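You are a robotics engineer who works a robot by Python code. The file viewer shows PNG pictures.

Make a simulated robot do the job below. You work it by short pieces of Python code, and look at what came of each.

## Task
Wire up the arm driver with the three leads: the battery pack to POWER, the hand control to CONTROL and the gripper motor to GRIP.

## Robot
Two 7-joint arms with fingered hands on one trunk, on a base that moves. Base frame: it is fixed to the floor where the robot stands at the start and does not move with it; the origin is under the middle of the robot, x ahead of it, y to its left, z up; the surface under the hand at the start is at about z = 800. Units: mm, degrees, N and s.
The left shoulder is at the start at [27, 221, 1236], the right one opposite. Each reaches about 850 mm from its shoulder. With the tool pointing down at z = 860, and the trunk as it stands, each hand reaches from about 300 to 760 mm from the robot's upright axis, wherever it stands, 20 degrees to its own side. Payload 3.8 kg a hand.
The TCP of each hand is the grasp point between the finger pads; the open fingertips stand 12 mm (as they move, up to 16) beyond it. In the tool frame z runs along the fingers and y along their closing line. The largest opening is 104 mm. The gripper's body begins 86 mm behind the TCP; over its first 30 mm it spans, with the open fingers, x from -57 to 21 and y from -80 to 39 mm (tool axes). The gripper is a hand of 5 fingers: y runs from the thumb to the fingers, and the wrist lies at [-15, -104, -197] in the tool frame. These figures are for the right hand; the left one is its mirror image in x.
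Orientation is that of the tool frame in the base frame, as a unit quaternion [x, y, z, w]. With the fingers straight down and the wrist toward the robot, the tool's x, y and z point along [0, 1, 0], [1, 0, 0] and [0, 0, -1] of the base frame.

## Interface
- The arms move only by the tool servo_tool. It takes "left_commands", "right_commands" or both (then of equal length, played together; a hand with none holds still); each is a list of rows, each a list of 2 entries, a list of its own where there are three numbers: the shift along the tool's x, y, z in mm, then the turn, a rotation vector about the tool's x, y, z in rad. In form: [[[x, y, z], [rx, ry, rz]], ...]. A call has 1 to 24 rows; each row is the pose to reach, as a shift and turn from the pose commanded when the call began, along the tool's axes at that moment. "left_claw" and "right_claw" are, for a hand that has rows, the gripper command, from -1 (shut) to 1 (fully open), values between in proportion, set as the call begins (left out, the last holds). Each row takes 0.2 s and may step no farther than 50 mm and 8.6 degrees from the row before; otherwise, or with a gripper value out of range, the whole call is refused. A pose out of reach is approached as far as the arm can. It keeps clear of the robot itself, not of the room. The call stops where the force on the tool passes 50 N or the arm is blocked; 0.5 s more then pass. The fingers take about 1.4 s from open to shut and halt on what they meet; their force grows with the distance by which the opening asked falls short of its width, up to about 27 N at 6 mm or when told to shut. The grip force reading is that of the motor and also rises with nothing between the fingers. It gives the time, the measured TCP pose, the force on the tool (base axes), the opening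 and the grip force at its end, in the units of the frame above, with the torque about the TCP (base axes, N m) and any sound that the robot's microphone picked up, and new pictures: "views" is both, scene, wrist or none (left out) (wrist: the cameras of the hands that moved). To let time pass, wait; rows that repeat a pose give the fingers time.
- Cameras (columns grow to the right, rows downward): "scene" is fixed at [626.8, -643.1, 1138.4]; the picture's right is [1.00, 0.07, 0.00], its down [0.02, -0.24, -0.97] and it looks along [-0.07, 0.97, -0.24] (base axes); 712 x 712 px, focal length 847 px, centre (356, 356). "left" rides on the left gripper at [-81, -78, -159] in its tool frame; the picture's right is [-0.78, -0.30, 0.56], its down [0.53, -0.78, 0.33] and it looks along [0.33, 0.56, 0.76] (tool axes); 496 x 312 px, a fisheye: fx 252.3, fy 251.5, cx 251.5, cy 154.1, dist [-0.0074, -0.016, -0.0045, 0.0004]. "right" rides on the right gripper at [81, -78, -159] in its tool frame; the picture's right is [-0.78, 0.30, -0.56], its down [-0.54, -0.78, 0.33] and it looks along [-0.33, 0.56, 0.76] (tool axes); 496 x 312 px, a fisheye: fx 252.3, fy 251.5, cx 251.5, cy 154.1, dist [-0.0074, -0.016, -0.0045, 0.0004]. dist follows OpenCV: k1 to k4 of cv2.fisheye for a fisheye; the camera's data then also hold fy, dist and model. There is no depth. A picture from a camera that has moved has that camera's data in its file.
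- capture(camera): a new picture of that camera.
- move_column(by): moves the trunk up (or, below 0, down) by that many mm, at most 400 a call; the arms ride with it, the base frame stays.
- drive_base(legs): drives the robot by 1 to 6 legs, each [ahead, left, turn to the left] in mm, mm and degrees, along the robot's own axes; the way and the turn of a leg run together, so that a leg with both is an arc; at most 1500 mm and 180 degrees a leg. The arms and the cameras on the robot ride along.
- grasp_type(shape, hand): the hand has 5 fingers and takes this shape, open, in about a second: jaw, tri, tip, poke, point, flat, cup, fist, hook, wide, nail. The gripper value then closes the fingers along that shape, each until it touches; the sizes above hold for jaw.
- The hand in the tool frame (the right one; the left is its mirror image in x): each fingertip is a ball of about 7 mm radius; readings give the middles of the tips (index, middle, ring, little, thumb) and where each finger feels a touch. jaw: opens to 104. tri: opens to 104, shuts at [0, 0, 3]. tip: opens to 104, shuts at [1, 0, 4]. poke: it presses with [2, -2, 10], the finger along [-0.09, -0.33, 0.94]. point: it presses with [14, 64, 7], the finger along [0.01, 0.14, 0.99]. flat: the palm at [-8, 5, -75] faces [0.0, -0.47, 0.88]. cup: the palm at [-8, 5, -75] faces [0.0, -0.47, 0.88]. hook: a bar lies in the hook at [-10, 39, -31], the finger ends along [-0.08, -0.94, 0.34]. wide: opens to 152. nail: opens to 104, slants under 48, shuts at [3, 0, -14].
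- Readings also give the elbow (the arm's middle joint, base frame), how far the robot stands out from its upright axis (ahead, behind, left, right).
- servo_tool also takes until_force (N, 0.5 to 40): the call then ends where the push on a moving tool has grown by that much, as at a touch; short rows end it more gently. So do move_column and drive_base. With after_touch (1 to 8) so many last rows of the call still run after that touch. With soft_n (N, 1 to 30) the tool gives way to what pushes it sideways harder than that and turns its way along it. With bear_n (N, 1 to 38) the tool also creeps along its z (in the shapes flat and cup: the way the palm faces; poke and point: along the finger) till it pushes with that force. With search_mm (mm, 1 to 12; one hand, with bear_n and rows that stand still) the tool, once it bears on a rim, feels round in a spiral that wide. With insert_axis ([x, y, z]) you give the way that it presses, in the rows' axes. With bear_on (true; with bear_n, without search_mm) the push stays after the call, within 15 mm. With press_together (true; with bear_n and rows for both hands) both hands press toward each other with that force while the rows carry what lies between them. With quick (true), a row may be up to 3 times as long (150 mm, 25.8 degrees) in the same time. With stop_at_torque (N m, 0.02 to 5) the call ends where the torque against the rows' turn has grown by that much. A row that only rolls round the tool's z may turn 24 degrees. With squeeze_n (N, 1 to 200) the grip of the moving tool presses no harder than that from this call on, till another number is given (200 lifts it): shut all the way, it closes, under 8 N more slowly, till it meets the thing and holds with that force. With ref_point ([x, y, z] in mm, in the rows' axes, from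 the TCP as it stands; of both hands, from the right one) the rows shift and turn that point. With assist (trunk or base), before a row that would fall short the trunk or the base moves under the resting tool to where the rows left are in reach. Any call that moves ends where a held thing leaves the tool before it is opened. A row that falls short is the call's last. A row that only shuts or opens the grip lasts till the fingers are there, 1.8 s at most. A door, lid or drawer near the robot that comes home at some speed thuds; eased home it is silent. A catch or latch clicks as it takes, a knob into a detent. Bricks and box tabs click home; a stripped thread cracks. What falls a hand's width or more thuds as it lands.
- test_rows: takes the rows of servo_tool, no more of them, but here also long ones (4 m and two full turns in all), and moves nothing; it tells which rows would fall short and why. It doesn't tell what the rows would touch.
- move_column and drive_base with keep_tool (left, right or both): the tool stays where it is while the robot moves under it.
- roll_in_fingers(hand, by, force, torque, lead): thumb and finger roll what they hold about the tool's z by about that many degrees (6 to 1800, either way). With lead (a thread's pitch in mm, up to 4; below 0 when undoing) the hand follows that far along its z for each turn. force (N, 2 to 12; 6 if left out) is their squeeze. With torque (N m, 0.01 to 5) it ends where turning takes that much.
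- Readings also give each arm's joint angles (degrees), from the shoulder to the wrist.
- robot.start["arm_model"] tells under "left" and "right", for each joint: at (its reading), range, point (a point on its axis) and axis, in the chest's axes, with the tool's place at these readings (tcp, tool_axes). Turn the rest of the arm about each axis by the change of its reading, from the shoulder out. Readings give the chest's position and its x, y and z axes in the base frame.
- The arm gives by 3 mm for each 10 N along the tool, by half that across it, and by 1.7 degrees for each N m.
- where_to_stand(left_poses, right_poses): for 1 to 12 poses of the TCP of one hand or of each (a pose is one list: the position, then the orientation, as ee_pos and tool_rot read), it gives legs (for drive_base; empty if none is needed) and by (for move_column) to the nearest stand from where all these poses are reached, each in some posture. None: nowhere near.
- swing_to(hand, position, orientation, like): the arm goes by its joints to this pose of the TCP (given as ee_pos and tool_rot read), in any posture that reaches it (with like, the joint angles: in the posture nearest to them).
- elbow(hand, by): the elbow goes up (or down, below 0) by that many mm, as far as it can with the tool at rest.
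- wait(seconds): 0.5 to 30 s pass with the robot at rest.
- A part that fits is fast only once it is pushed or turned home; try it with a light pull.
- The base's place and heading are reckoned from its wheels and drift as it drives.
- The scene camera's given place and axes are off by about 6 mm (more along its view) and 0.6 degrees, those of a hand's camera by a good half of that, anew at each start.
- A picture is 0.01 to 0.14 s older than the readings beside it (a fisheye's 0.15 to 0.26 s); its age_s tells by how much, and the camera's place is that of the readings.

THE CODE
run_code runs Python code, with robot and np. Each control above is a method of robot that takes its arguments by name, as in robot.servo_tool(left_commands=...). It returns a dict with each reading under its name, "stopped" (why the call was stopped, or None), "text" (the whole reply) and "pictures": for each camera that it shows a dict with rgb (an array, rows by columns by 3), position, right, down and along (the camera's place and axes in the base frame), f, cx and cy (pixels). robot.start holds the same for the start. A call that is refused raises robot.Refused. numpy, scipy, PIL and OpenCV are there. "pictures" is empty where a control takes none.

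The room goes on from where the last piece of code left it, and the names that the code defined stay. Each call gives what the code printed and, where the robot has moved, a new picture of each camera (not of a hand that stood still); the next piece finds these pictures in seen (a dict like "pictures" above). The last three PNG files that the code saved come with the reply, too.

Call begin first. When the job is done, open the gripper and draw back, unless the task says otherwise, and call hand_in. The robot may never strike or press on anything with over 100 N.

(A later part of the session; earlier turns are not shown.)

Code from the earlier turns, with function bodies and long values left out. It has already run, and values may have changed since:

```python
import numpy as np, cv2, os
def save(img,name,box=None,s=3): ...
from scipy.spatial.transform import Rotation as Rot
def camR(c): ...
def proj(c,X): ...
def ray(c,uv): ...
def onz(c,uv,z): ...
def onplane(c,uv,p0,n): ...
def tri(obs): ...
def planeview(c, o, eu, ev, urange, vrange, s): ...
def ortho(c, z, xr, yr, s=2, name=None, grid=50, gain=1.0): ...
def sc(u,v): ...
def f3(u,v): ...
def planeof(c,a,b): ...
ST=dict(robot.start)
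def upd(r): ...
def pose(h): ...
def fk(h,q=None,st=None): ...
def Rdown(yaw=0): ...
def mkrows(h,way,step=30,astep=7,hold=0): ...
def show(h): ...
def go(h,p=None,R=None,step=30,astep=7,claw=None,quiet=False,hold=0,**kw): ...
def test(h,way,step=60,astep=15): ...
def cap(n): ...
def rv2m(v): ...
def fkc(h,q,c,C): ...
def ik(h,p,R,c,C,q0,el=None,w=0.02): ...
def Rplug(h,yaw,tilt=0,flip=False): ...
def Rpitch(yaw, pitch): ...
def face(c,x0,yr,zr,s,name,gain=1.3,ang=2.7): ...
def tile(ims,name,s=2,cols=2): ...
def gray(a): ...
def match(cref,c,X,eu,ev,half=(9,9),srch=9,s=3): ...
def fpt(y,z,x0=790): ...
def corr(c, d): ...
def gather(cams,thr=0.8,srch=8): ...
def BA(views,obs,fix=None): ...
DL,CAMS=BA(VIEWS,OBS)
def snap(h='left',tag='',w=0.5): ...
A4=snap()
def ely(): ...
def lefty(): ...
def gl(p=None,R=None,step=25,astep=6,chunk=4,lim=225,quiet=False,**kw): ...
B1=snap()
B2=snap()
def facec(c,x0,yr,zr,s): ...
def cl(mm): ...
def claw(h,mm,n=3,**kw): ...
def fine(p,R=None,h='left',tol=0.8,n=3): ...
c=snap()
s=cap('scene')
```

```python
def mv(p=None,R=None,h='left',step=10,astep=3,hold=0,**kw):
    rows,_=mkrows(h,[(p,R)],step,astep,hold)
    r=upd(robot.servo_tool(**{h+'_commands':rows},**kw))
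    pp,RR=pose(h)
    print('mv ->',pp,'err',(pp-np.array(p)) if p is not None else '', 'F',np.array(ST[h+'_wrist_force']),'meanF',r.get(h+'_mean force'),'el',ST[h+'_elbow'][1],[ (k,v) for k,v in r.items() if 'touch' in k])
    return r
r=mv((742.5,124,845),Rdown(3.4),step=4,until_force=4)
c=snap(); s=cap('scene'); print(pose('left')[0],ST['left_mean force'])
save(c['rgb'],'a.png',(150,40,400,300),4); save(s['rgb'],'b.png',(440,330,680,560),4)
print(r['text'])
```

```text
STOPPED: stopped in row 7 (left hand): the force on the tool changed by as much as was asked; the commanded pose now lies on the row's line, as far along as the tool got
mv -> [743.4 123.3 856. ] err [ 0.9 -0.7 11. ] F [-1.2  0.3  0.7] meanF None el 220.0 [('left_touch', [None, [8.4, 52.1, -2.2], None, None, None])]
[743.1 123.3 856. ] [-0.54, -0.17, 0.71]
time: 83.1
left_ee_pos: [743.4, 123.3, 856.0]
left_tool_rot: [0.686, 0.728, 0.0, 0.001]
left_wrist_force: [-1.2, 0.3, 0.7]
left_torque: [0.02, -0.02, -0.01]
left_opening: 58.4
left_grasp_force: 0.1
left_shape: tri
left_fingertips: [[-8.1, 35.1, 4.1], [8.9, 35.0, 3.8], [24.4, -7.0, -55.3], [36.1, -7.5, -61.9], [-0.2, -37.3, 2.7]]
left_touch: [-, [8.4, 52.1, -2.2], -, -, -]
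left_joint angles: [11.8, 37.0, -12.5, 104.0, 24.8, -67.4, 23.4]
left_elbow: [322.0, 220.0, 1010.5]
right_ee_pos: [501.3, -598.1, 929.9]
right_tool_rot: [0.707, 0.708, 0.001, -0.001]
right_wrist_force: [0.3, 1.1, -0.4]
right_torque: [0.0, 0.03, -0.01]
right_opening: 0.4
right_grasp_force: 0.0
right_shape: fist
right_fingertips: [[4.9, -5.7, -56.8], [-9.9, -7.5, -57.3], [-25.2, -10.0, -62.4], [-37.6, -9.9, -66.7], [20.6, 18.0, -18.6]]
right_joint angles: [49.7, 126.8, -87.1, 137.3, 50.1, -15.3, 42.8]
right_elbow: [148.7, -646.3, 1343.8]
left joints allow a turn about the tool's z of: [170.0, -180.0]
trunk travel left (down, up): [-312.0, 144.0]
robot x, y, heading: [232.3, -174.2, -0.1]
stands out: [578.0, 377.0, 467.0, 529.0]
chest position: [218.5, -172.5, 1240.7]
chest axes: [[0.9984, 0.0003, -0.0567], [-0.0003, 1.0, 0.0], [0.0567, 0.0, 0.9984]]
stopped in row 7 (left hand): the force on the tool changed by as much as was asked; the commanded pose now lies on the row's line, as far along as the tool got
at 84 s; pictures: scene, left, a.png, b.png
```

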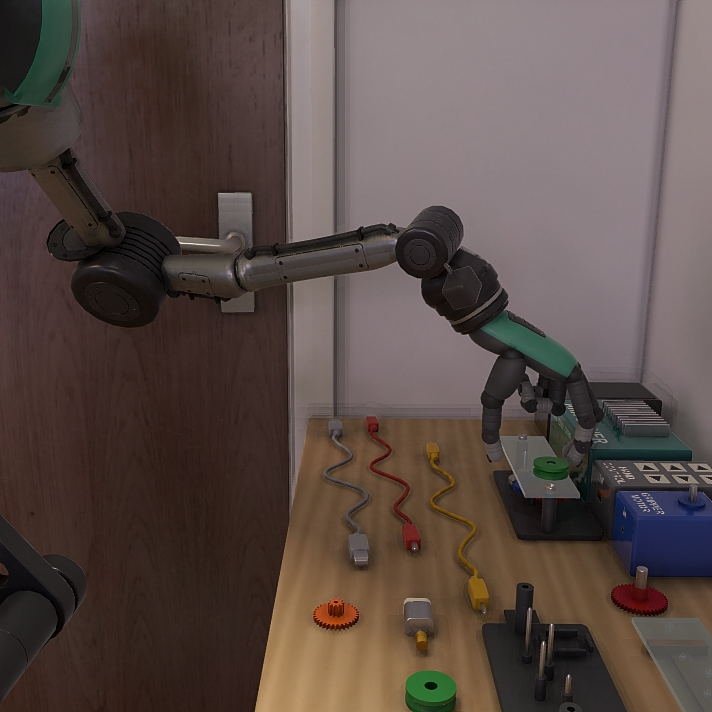

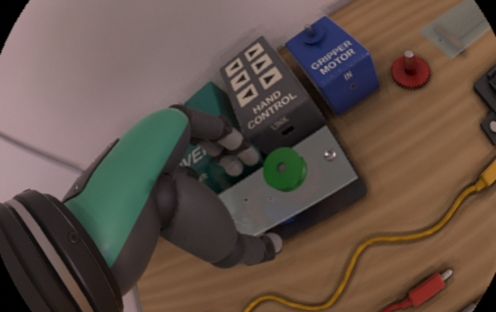

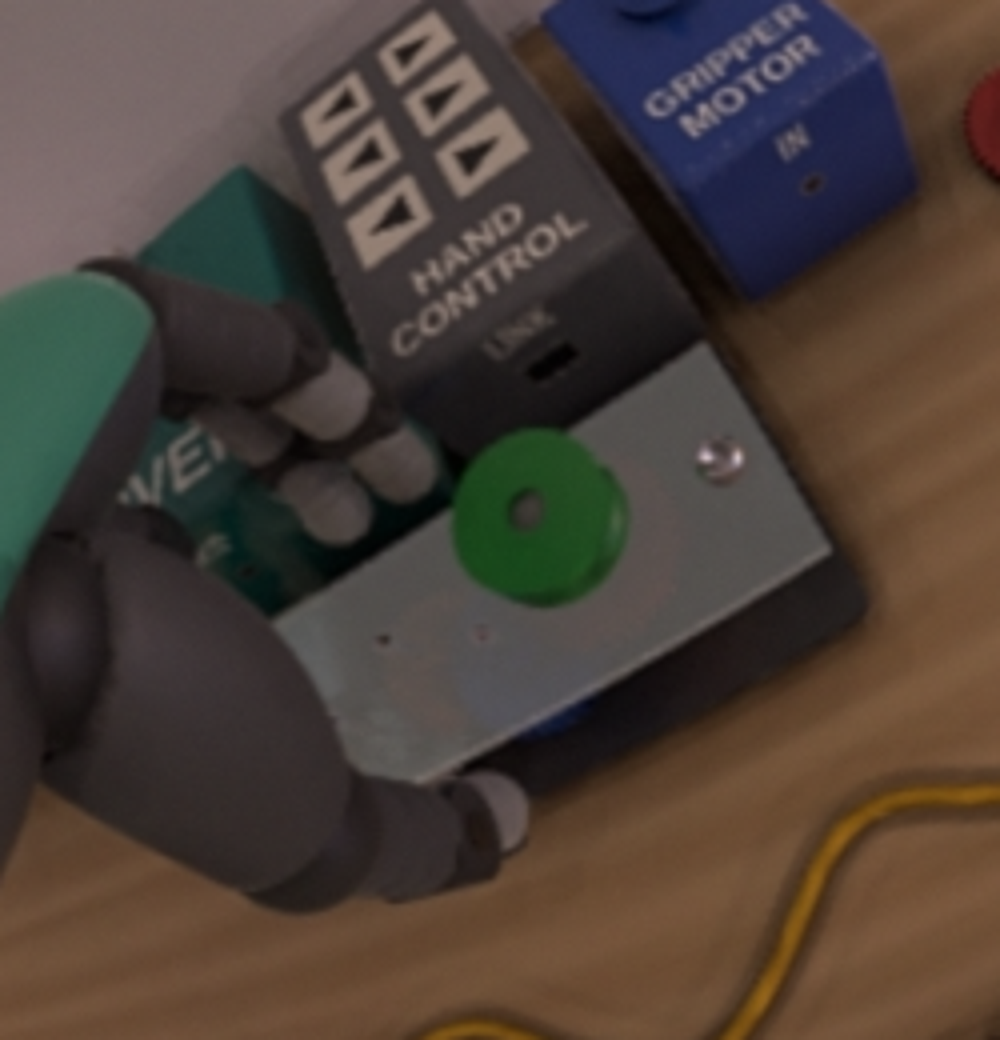

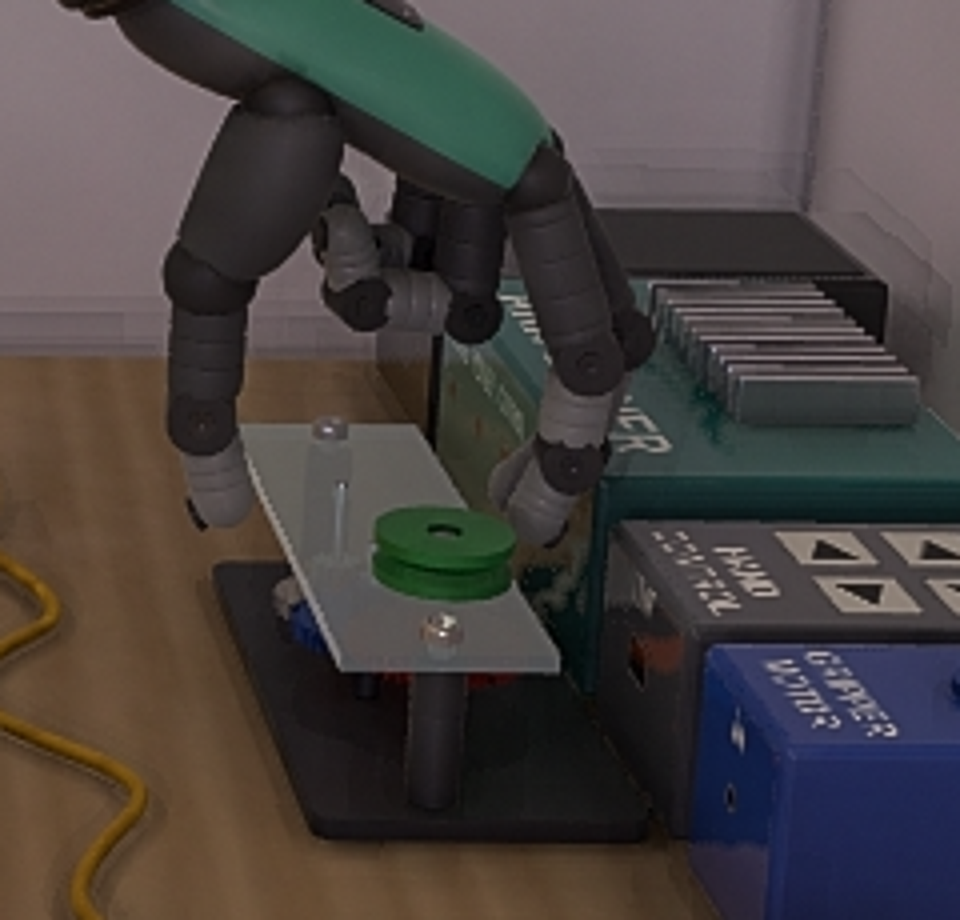

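```python
Rg=Rpitch(3.4,13)
def tcp_for(pt,loc,R): return np.array(pt,float)-R.apply(loc)
mv((741,124,864),Rdown(3.4))
claw('left',56)
ft=np.array(ST['left_fingertips']); loc=(ft[0]+ft[1])/2; print(loc)
mv(tcp_for((777,124,858),loc,Rg),Rg)
r=mv(tcp_for((777,124,842),loc,Rg),Rg,step=3,until_force=3)
c=snap(); s=cap('scene'); p,R=pose('left'); print(p,ST['left_mean force'],p+R.apply(np.array(ST['left_fingertips'])))
save(c['rgb'],'a.png',(150,40,400,300),4); save(s['rgb'],'b.png',(440,330,680,560),4)
```

```text
mv -> [740.9 123.8 863.2] err [-0.1 -0.2 -0.8] F [ 0.5 -0.2 -0.8] meanF None el 221.2 []
claw 56 open 54.9 gf 0.1 tips [[-9.2, 34.7, 3.9], [8.4, 35.0, 4.3], [25.7, -7.2, -55.4], [36.4, -7.2, -61.2], [0.4, -35.5, 2.8]] []
[-0.4 34.9  4.1]
mv -> [741.7 123.2 854.6] err [-0.5  0.9  0.4] F [ 0.6 -0.5  0.5] meanF None el 218.9 []
mv -> [742.3 122.7 837.8] err [ 0.1  0.4 -0.4] F [-0.2 -0.4 -0.6] meanF None el 211.9 [('left_touch', [None, [8.2, 55.2, -7.2], None, None, None])]
[742.  122.5 837.5] [-0.18, -0.15, 0.03] [[777.1 115.3 841.7]
 [776.7 133.3 841.1]
 [720.7 146.9 889.8]
 [717.4 156.8 896.1]
 [708.1 121.  826.5]]
at 89 s; pictures: scene, left, a.png, b.png
```

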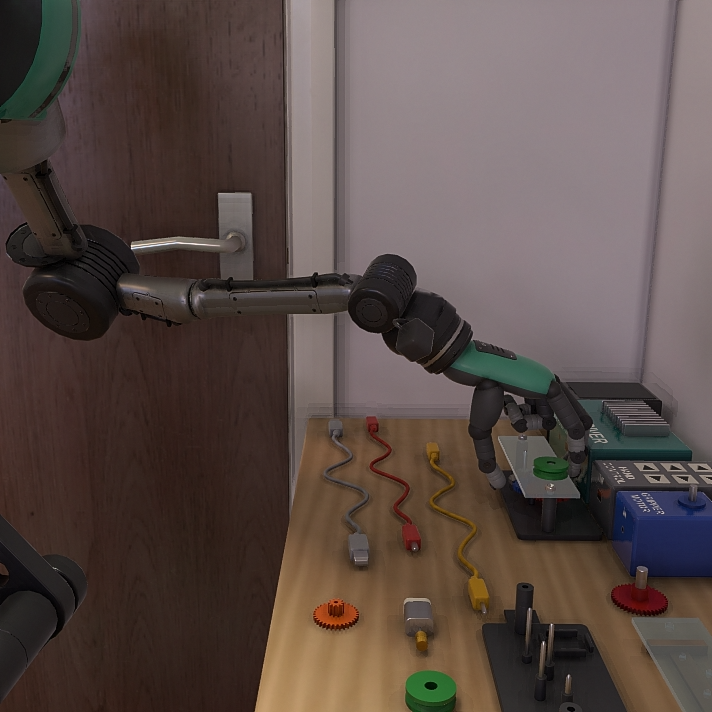

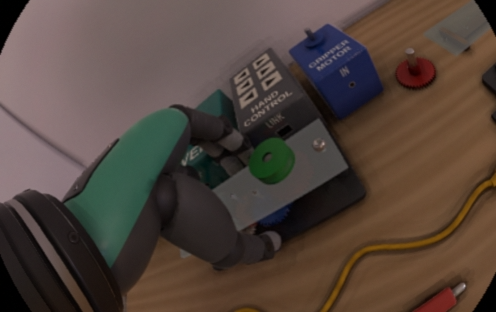

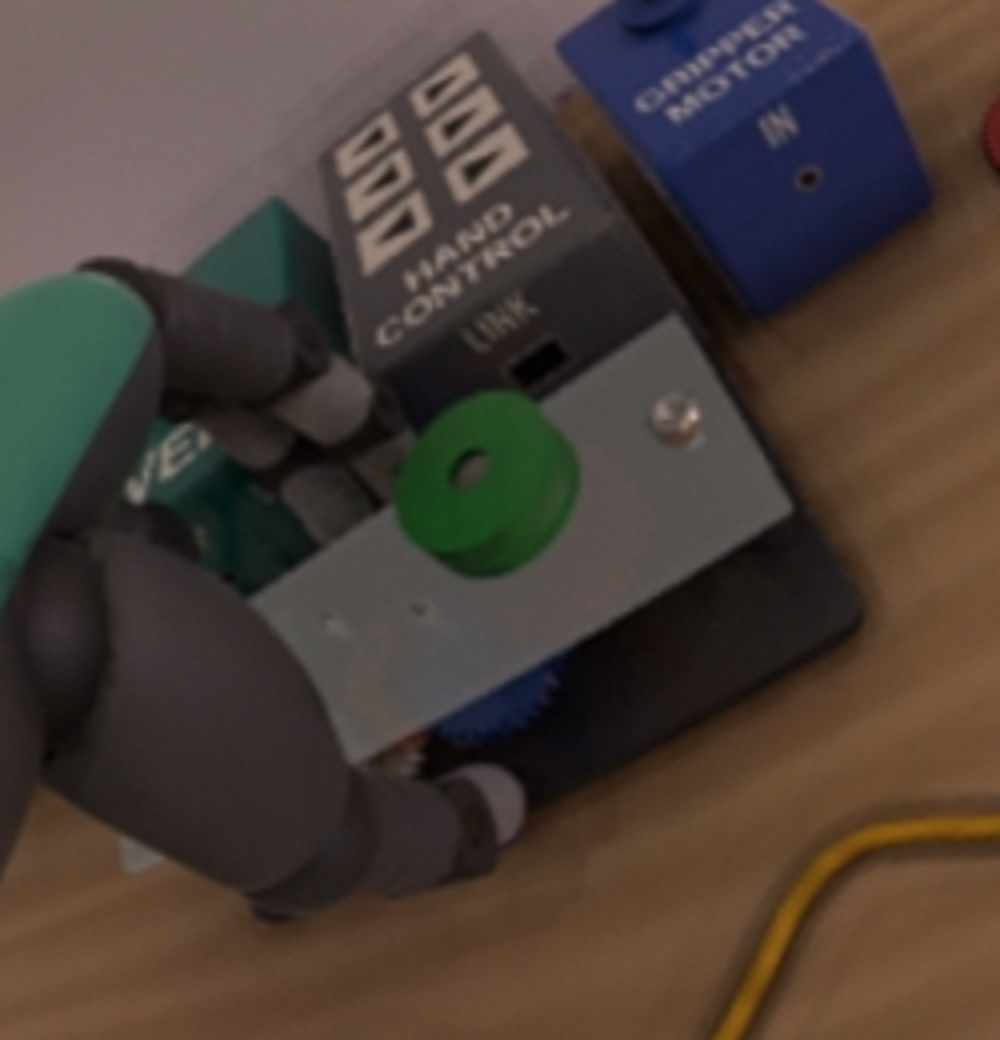

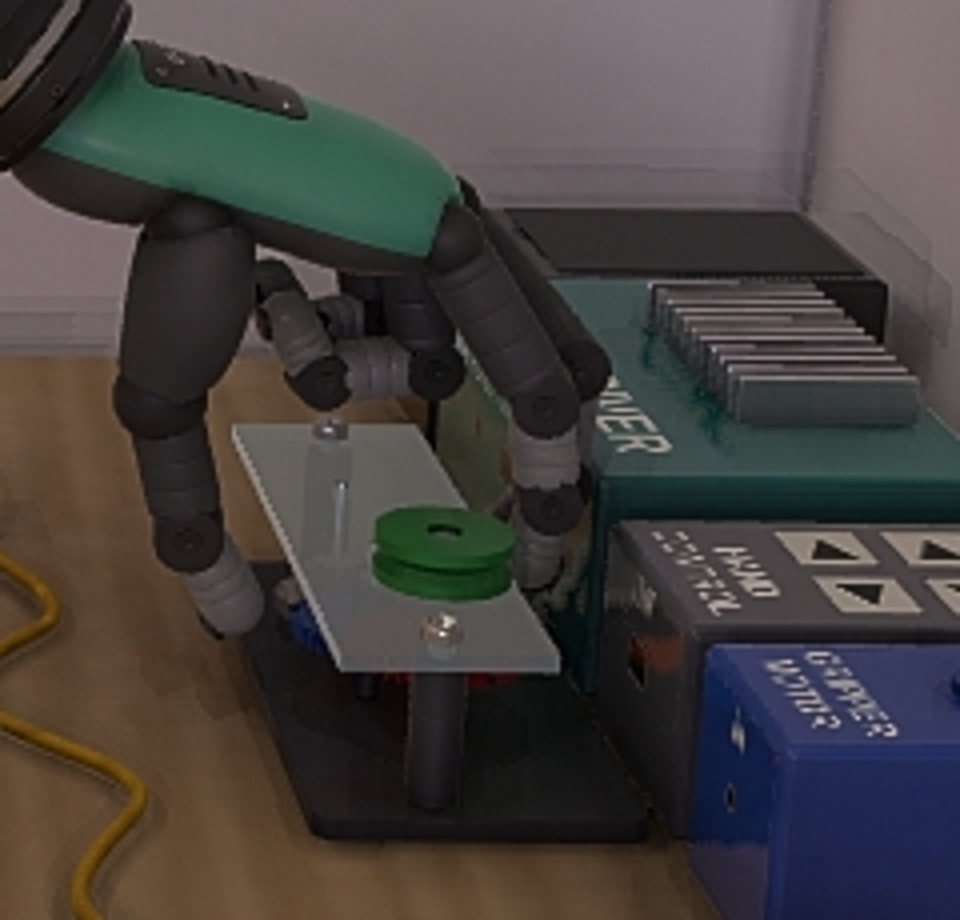

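```python
p,R=pose('left')
r=mv(p+[-12,-0.7,-0.5],R,step=2,until_force=5)
c=snap(); s=cap('scene'); p,R=pose('left'); print(p,ST['left_mean force'],ST.get('left_touch'))
save(c['rgb'],'a.png',(150,40,400,300),4); save(s['rgb'],'b.png',(440,330,680,560),4)
```

```text
mv -> [729.5 121.5 837.5] err [-0.5 -0.3  0.5] F [-0.5 -0.6  0.5] meanF None el 213.2 []
[729.6 121.6 837.6] [0.61, -0.2, -0.09] [None, [8.2, 55.2, -7.2], None, None, None]
at 91 s; pictures: scene, left, a.png, b.png
```

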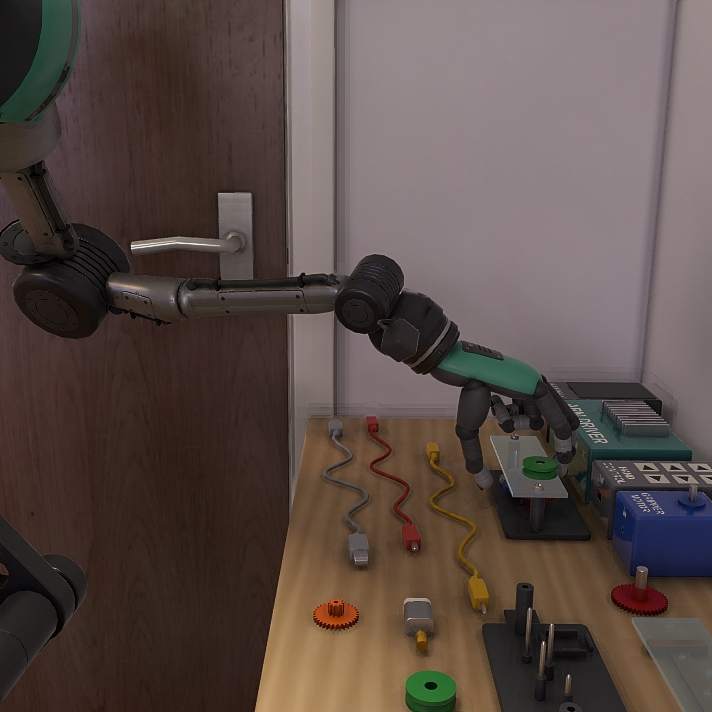

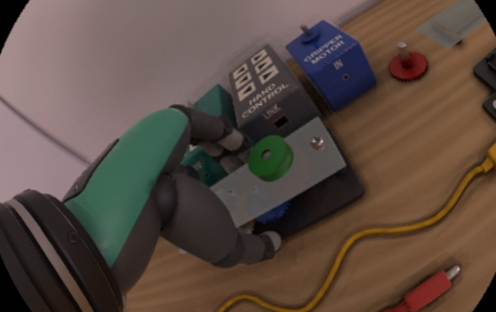

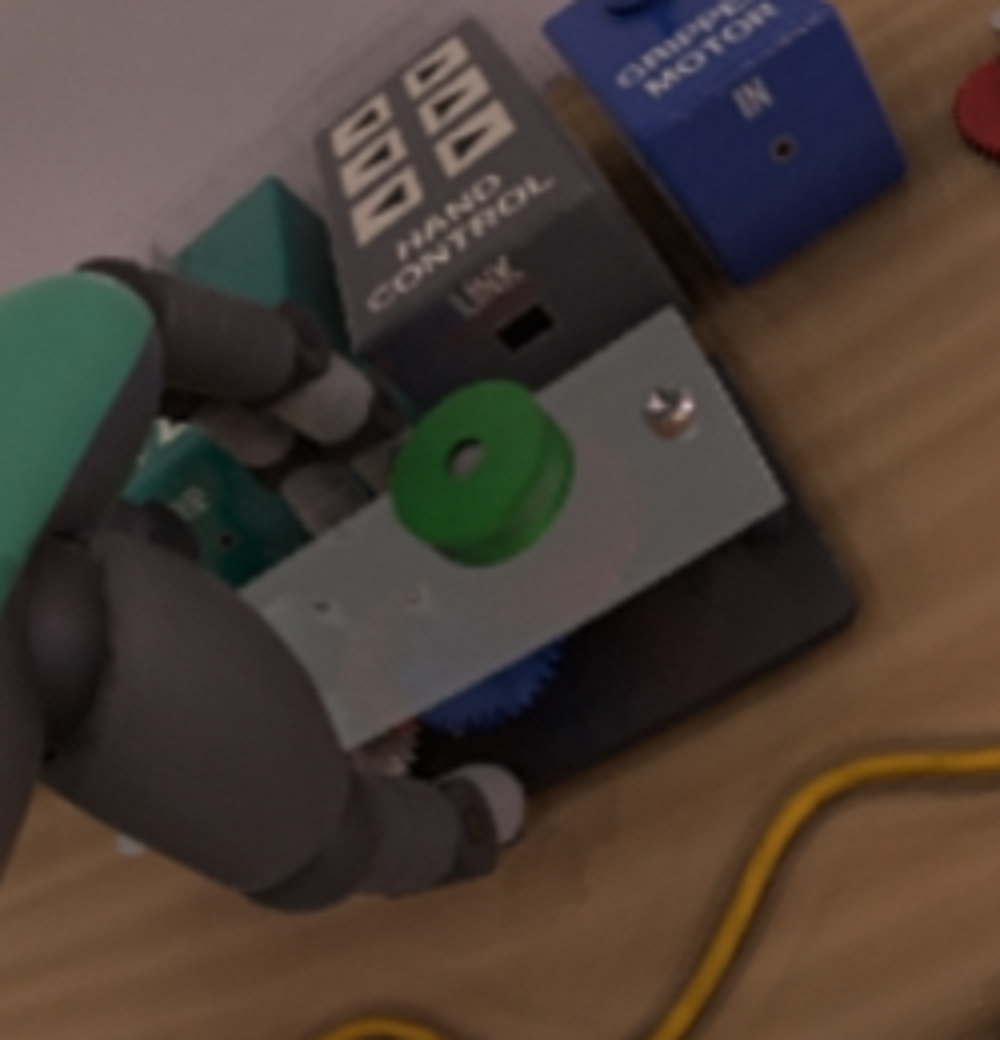

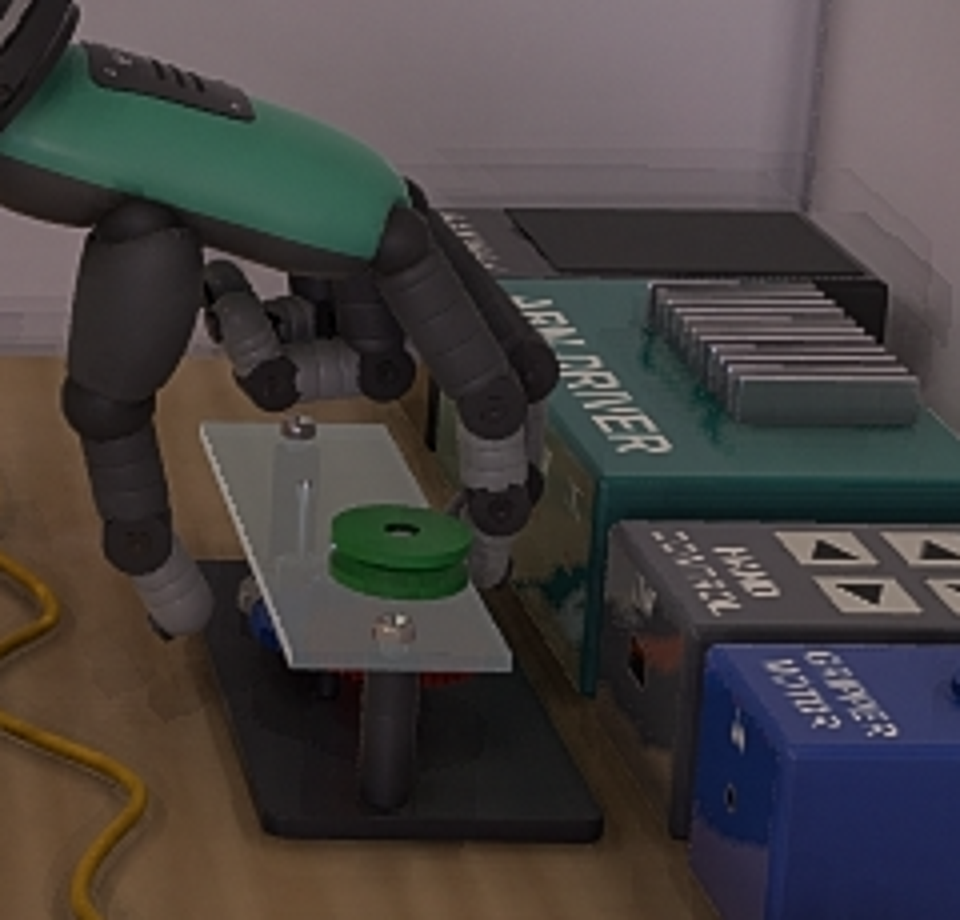

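```python
def upd(r):
    for k in list(ST):
        if 'touch' in k and 'time' in r: del ST[k]
    for k,v in r.items():
        if k!='pictures': ST[k]=v
    if r.get('stopped'): print('STOPPED:',r['stopped'])
    for line in r.get('text','').split('\n'):
        if any(w in line.lower() for w in ('sound','heard','click','thud','microphone')): print('  >>',line)
    return r
Rg=Rpitch(2.5,1)
mv((733,123,838.5),None,step=3)
r=mv((734.3,123.5,845),Rg,step=3,astep=2,until_force=5)
claw('left',None,n=5,squeeze_n=12)
c=snap(); s=cap('scene'); p,R=pose('left'); print(p,ST['left_mean force'],ST.get('left_touch'))
save(c['rgb'],'a.png',(150,40,400,300),4); save(s['rgb'],'b.png',(440,330,680,560),4)
```

```text
mv -> [734.2 123.2 836.5] err [ 1.2  0.2 -2. ] F [ 1.   0.3 -0.6] meanF None el 211.4 []
mv -> [734.4 122.7 847.7] err [ 0.1 -0.8  2.7] F [ 1.3 -0.6 -0.2] meanF None el 220.2 []
claw None open 41.1 gf 12.3 tips [[-7.5, 28.3, 4.5], [9.0, 27.5, 4.6], [24.0, -5.8, -63.1], [37.8, -7.2, -69.3], [-0.2, -29.6, 3.1]] [('left_touch', [[-8.5, 22.8, 3.4], [8.7, 23.5, 4.2], None, None, [0.0, -24.6, 2.8]])]
[734.6 122.8 847.6] [0.25, -0.46, 0.04] [[-8.0, 23.2, 4.9], [9.2, 22.1, 4.2], None, None, [-0.4, -24.9, 2.7]]
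at 96 s; pictures: scene, left, a.png, b.png
```

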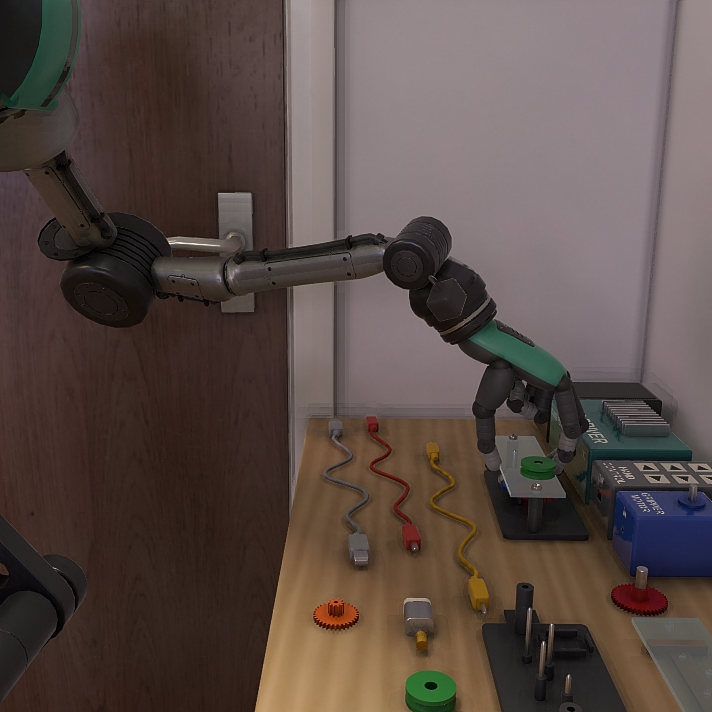

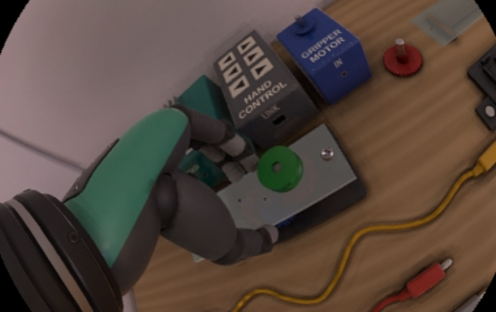

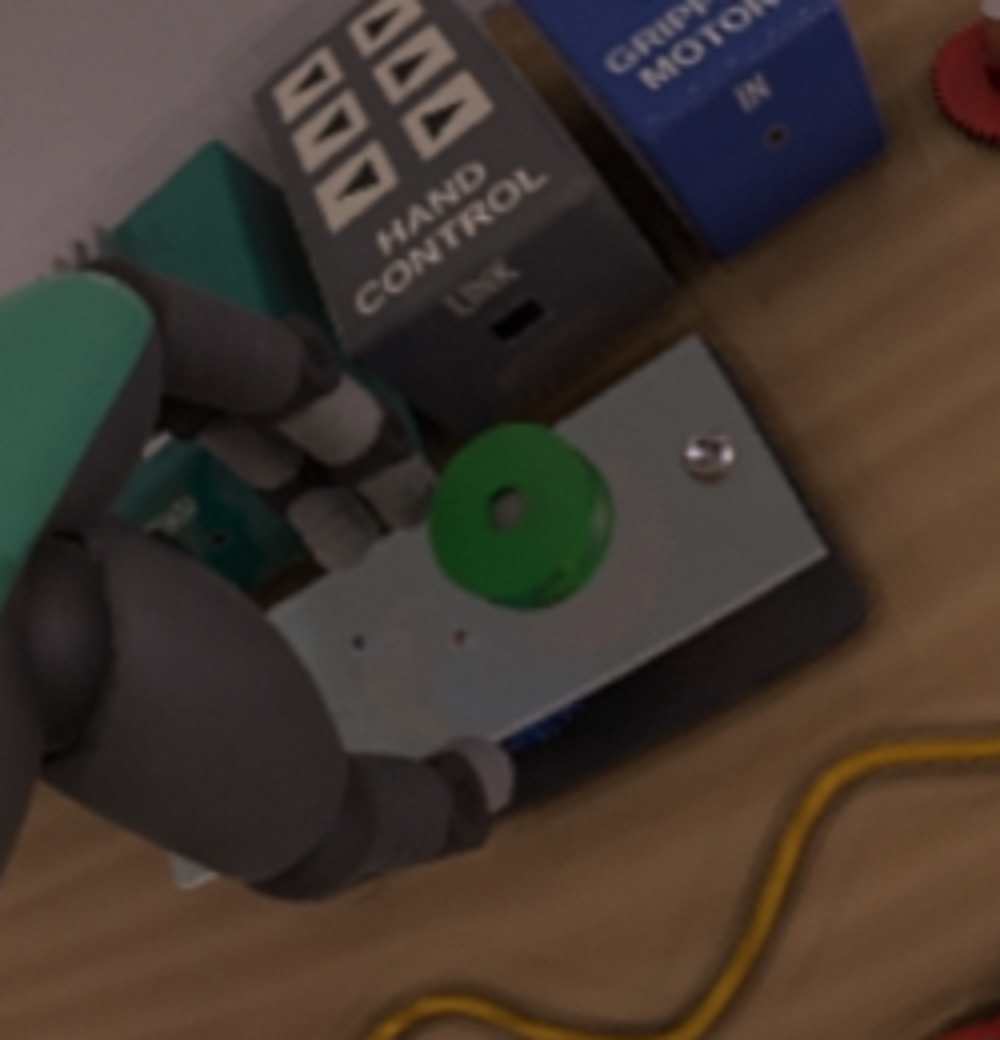

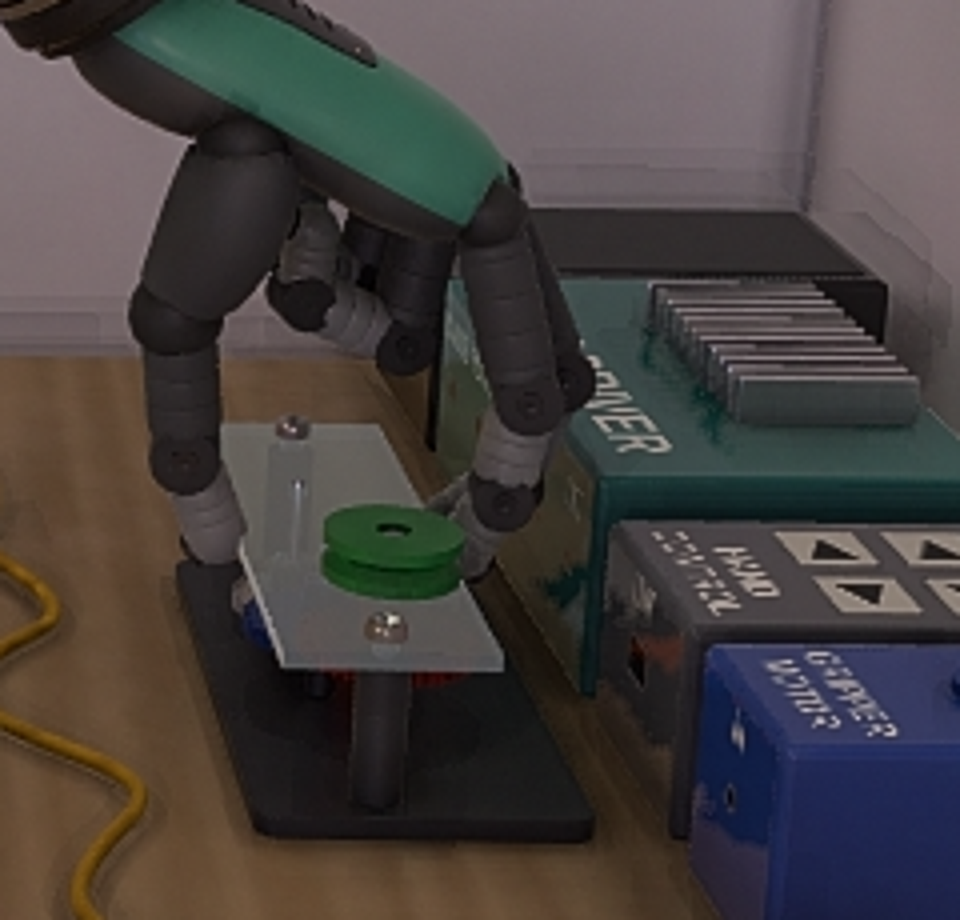

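```python
CMD={h:pose(h) for h in ('left','right')}
def blend(h,a):
    p,R=pose(h); pc,Rc=CMD[h]
    CMD[h]=(pc+a*(p-pc),Rc*Rot.from_rotvec(a*(Rc.inv()*R).as_rotvec()))
def rows_from(h,way,step,astep,hold=0):
    p0,R0=CMD[h]; rows=[]; poses=[]; pa,Ra=p0,R0
    for p,R in way:
        p=np.array(pa if p is None else p,float); R=Ra if R is None else R
        rv=(Ra.inv()*R).as_rotvec()
        n=max(1,int(np.ceil(max(np.linalg.norm(p-pa)/step,np.degrees(np.linalg.norm(rv))/astep)-1e-6)))
        for i in range(1,n+1):
            pi=pa+(p-pa)*i/n; Ri=Ra*Rot.from_rotvec(rv*i/n); poses.append((pi,Ri))
            rows.append([R0.inv().apply(pi-p0).tolist(),(R0.inv()*Ri).as_rotvec().tolist()])
        pa,Ra=p,R
    return rows+[rows[-1]]*hold, poses+[poses[-1]]*hold
def play(h,rows,poses,free=True,**kw):
    r=upd(robot.servo_tool(**{h+'_commands':rows},**kw))
    CMD[h]=poses[-1]
    p,R=pose(h)
    if r['stopped'] or any(k in kw for k in ('bear_n','soft_n')) : CMD[h]=(p,R if (R.inv()*CMD[h][1]).magnitude()>0.02 else CMD[h][1])
    elif free: blend(h,0.2 if np.linalg.norm(p-CMD[h][0])<5 else 1.0)
    return r
def touch(h='left'): return ST.get(h+'_touch')
def mv(p=None,R=None,h='left',step=10,astep=3,hold=0,free=True,quiet=False,d=None,**kw):
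    if d is not None: p=CMD[h][0]+np.array(d,float)
    rows,poses=rows_from(h,[(p,R)],step,astep,hold)
    r=play(h,rows,poses,free,**kw); pp,RR=pose(h)
    if not quiet: print('mv ->',pp,'err',pp-poses[-1][0],round(np.degrees((RR.inv()*poses[-1][1]).magnitude()),1),'F',np.array(r.get(h+'_mean force',ST[h+'_wrist_force'])),'el',ST[h+'_elbow'][1],'op',ST[h+'_opening'],'touch',touch(h))
    return r
def gl(p=None,R=None,step=25,astep=6,chunk=4,lim=235,h='left',**kw):
    p=CMD[h][0] if p is None else np.array(p,float); R=CMD[h][1] if R is None else R
    for it in range(60):
        rows,poses=rows_from(h,[(p,R)],step,astep)
        last=len(rows)<=chunk
        r=play(h,rows[:chunk],poses[:chunk],**kw)
        if r['stopped']: break
        if np.linalg.norm(pose(h)[0]-poses[:chunk][-1][0])>8: print('FELL SHORT'); break
        if h=='left' and ely()>lim:
            e0=ely(); upd(robot.elbow(hand='left',by=-40)); print('   elbow lowered',e0,'->',ely())
            if ely()>275: print('ELBOW TOO FAR'); break
        if last: break
    pp,RR=pose(h); show(h); print('   err',pp-p,round(np.degrees((RR.inv()*R).magnitude()),2),'leftmost',round(lefty()),'touch',touch(h))
    return r
claw('left',53)
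mv((734.0,123.0,844.5),Rpitch(3,1),step=2,hold=2)
claw('left',None,n=5,squeeze_n=14)
mv(d=(0,0,8),step=2,hold=3)
c=snap(); s=cap('scene'); print(pose('left')[0],ST['left_mean force'],ST['left_torque'],touch())
save(c['rgb'],'a.png',(150,40,400,300),4); save(s['rgb'],'b.png',(440,330,680,560),4)
```

```text
claw 53 open 53.6 gf 0.1 tips [[-9.2, 34.0, 5.1], [9.8, 32.7, 3.8], [25.0, -7.1, -56.4], [35.8, -7.9, -62.2], [0.0, -35.1, 2.5]] []
mv -> [733.  122.5 843.7] err [-1.  -0.5 -0.8] 0.2 F [ 0.4  0.1 -0.2] el 219.5 op 53.6 touch None
claw None open 41.8 gf 14.0 tips [[-9.1, 27.1, 4.5], [9.5, 27.9, 4.8], [25.0, -5.8, -65.0], [36.6, -4.6, -70.6], [0.0, -29.9, 3.1]] [('left_touch', [[-8.5, 22.1, 2.2], [9.2, 22.8, 1.4], None, None, [0.3, -25.4, 0.7]])]
mv -> [734.6 125.  853.8] err [0.8 2.1 1.5] 0.1 F [-0.3 -0.2 -1.9] el 221.9 op 41.8 touch [[-9.1, 22.5, 2.6], [8.5, 23.0, 2.9], None, None, [-0.2, -25.5, 0.0]]
[734.6 124.9 853.8] [-0.26, -0.07, -1.66] [-0.01, 0.03, 0.04] [[-9.0, 23.0, 1.5], [8.9, 23.0, 2.5], None, None, [-0.4, -25.6, -0.4]]
at 104 s; pictures: scene, left, a.png, b.png
```

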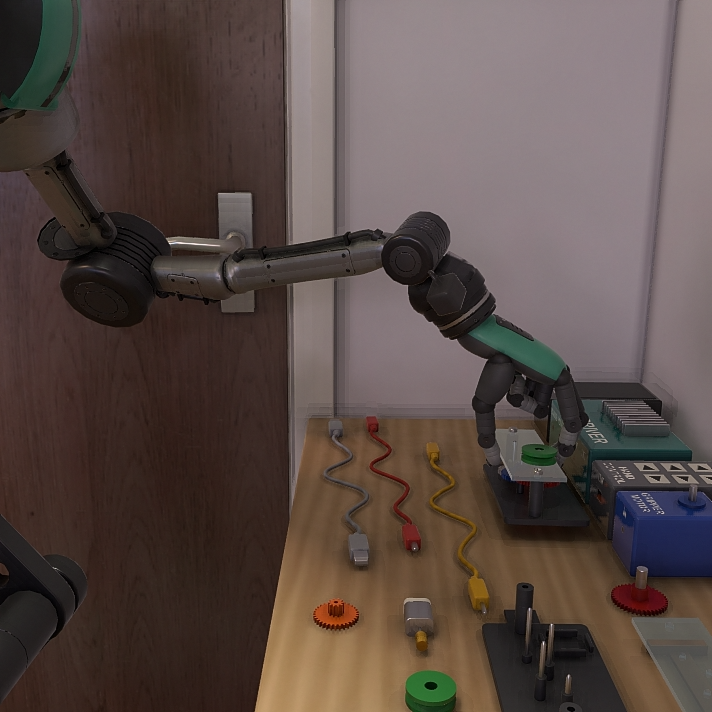

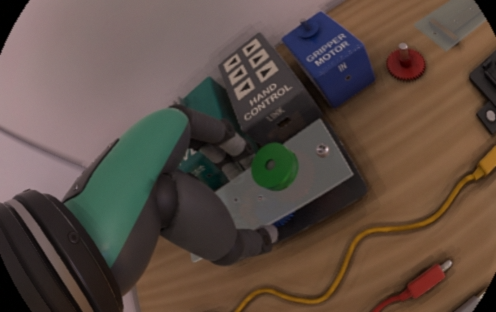

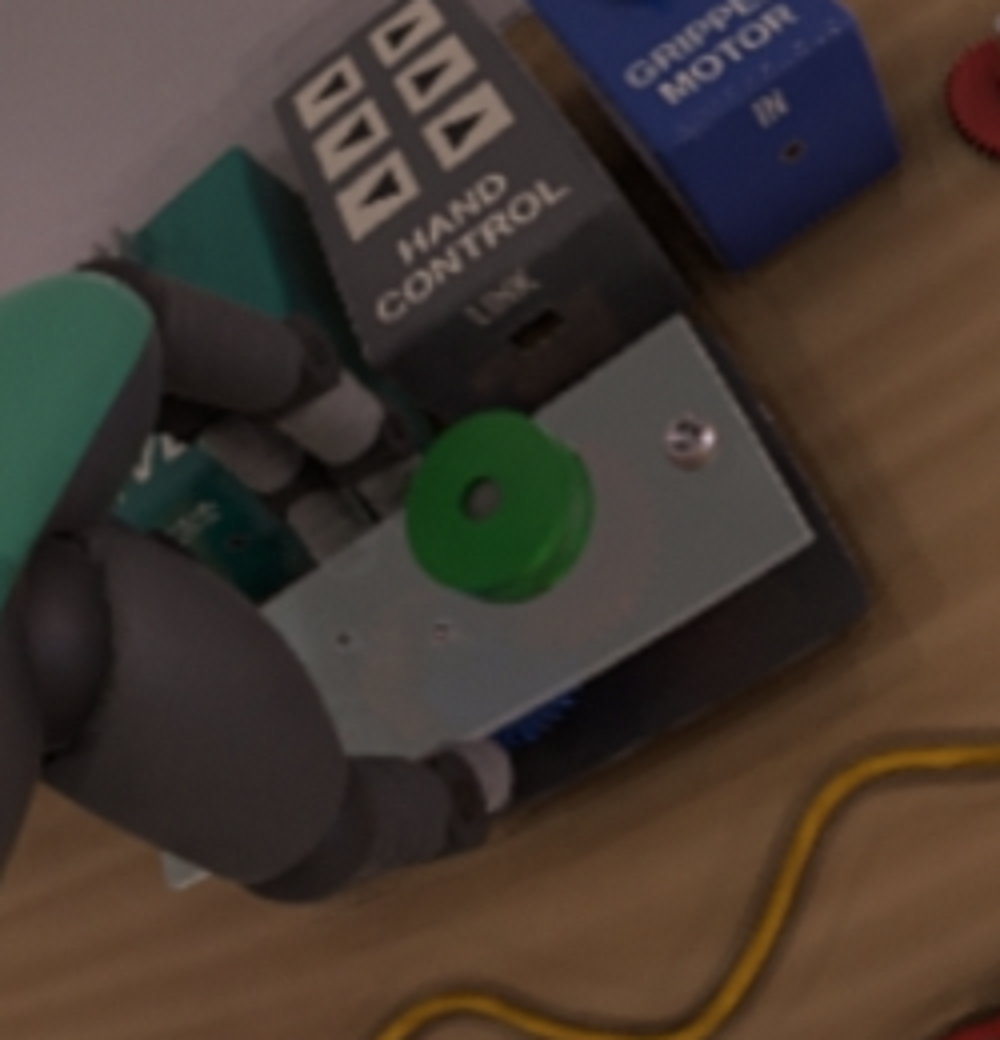

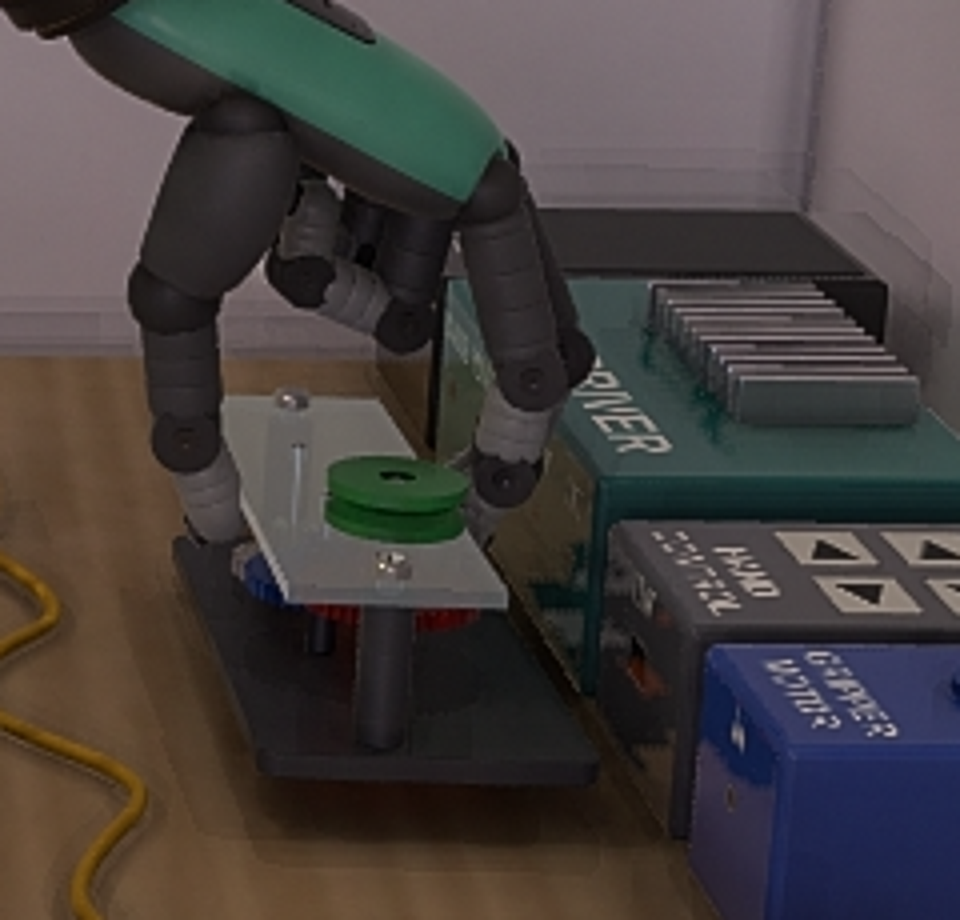

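```python
gl((730,123,935),None,step=12,chunk=12)
gl((780,-130,935),None,step=15,chunk=8)
r=mv((880,-130,935),None,step=8,until_force=5)
r=mv((880,-130,875),None,step=8,until_force=5)
c=snap(); s=cap('scene'); print(pose('left')[0],ST['left_mean force'],ST['left_torque'],touch()); show('left')
save(c['rgb'],'a.png',None,3)
ortho(c,835,(780,980),(-250,0),4,'b.png',grid=20)
```

```text
elbow lowered 236.8 -> 187.1
left p [729.6 122.9 935.2] elb [328.7 187.1 992.4] q [ 12.1  29.1  -1.  114.6  23.  -82.8  15.3] F [ 0.   0.6 -1.4] open 41.3 gf 14.1
   err [-0.4 -0.1  0.2] 0.11 leftmost 259 touch [[-9.2, 22.7, 0.9], [8.5, 22.8, 0.7], None, None, [0.4, -24.9, 0.1]]
left p [ 777.9 -131.   934.9] elb [ 446.1   88.2 1018.5] q [ 39.2  12.6 -41.4  96.7   6.5 -88.   44.4] F [-0.8  0.2 -1.9] open 34.6 gf 14.4
   err [-2.1 -1.  -0.1] 0.08 leftmost 189 touch [[-9.7, 23.5, -4.6], [10.0, 17.6, 2.0], None, None, [0.0, -20.7, -1.2]]
mv -> [ 879.6 -130.7  934.3] err [-0.4 -0.7 -0.7] 0.1 F [-0.2 -0.2 -1.6] el 56.8 op 33.9 touch [[-9.7, 24.8, -4.1], [9.6, 17.9, 2.1], None, None, [-0.6, -20.5, -1.1]]
mv -> [ 880.1 -130.5  874.2] err [ 0.1 -0.5 -0.8] 0.1 F [-0.1 -1.3 -1.7] el 49.3 op 33.9 touch [[-10.3, 24.6, -4.2], [10.3, 17.4, 2.4], None, None, [0.1, -20.8, -0.9]]
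[ 880.2 -130.5  873.9] [-0.01, 0.19, -1.61] [0.0, 0.02, -0.01] [[-9.4, 24.4, -3.9], [9.5, 18.2, 2.0], None, None, [-0.5, -21.7, -1.4]]
left p [ 880.2 -130.5  873.9] elb [ 488.9   49.3 1058.9] q [ 51.1   4.6 -43.7  60.6   9.5 -66.2  41.3] F [-0.7  0.5 -1.5] open 33.9 gf 14.2
at 119 s; pictures: scene, left, a.png, b.png
```

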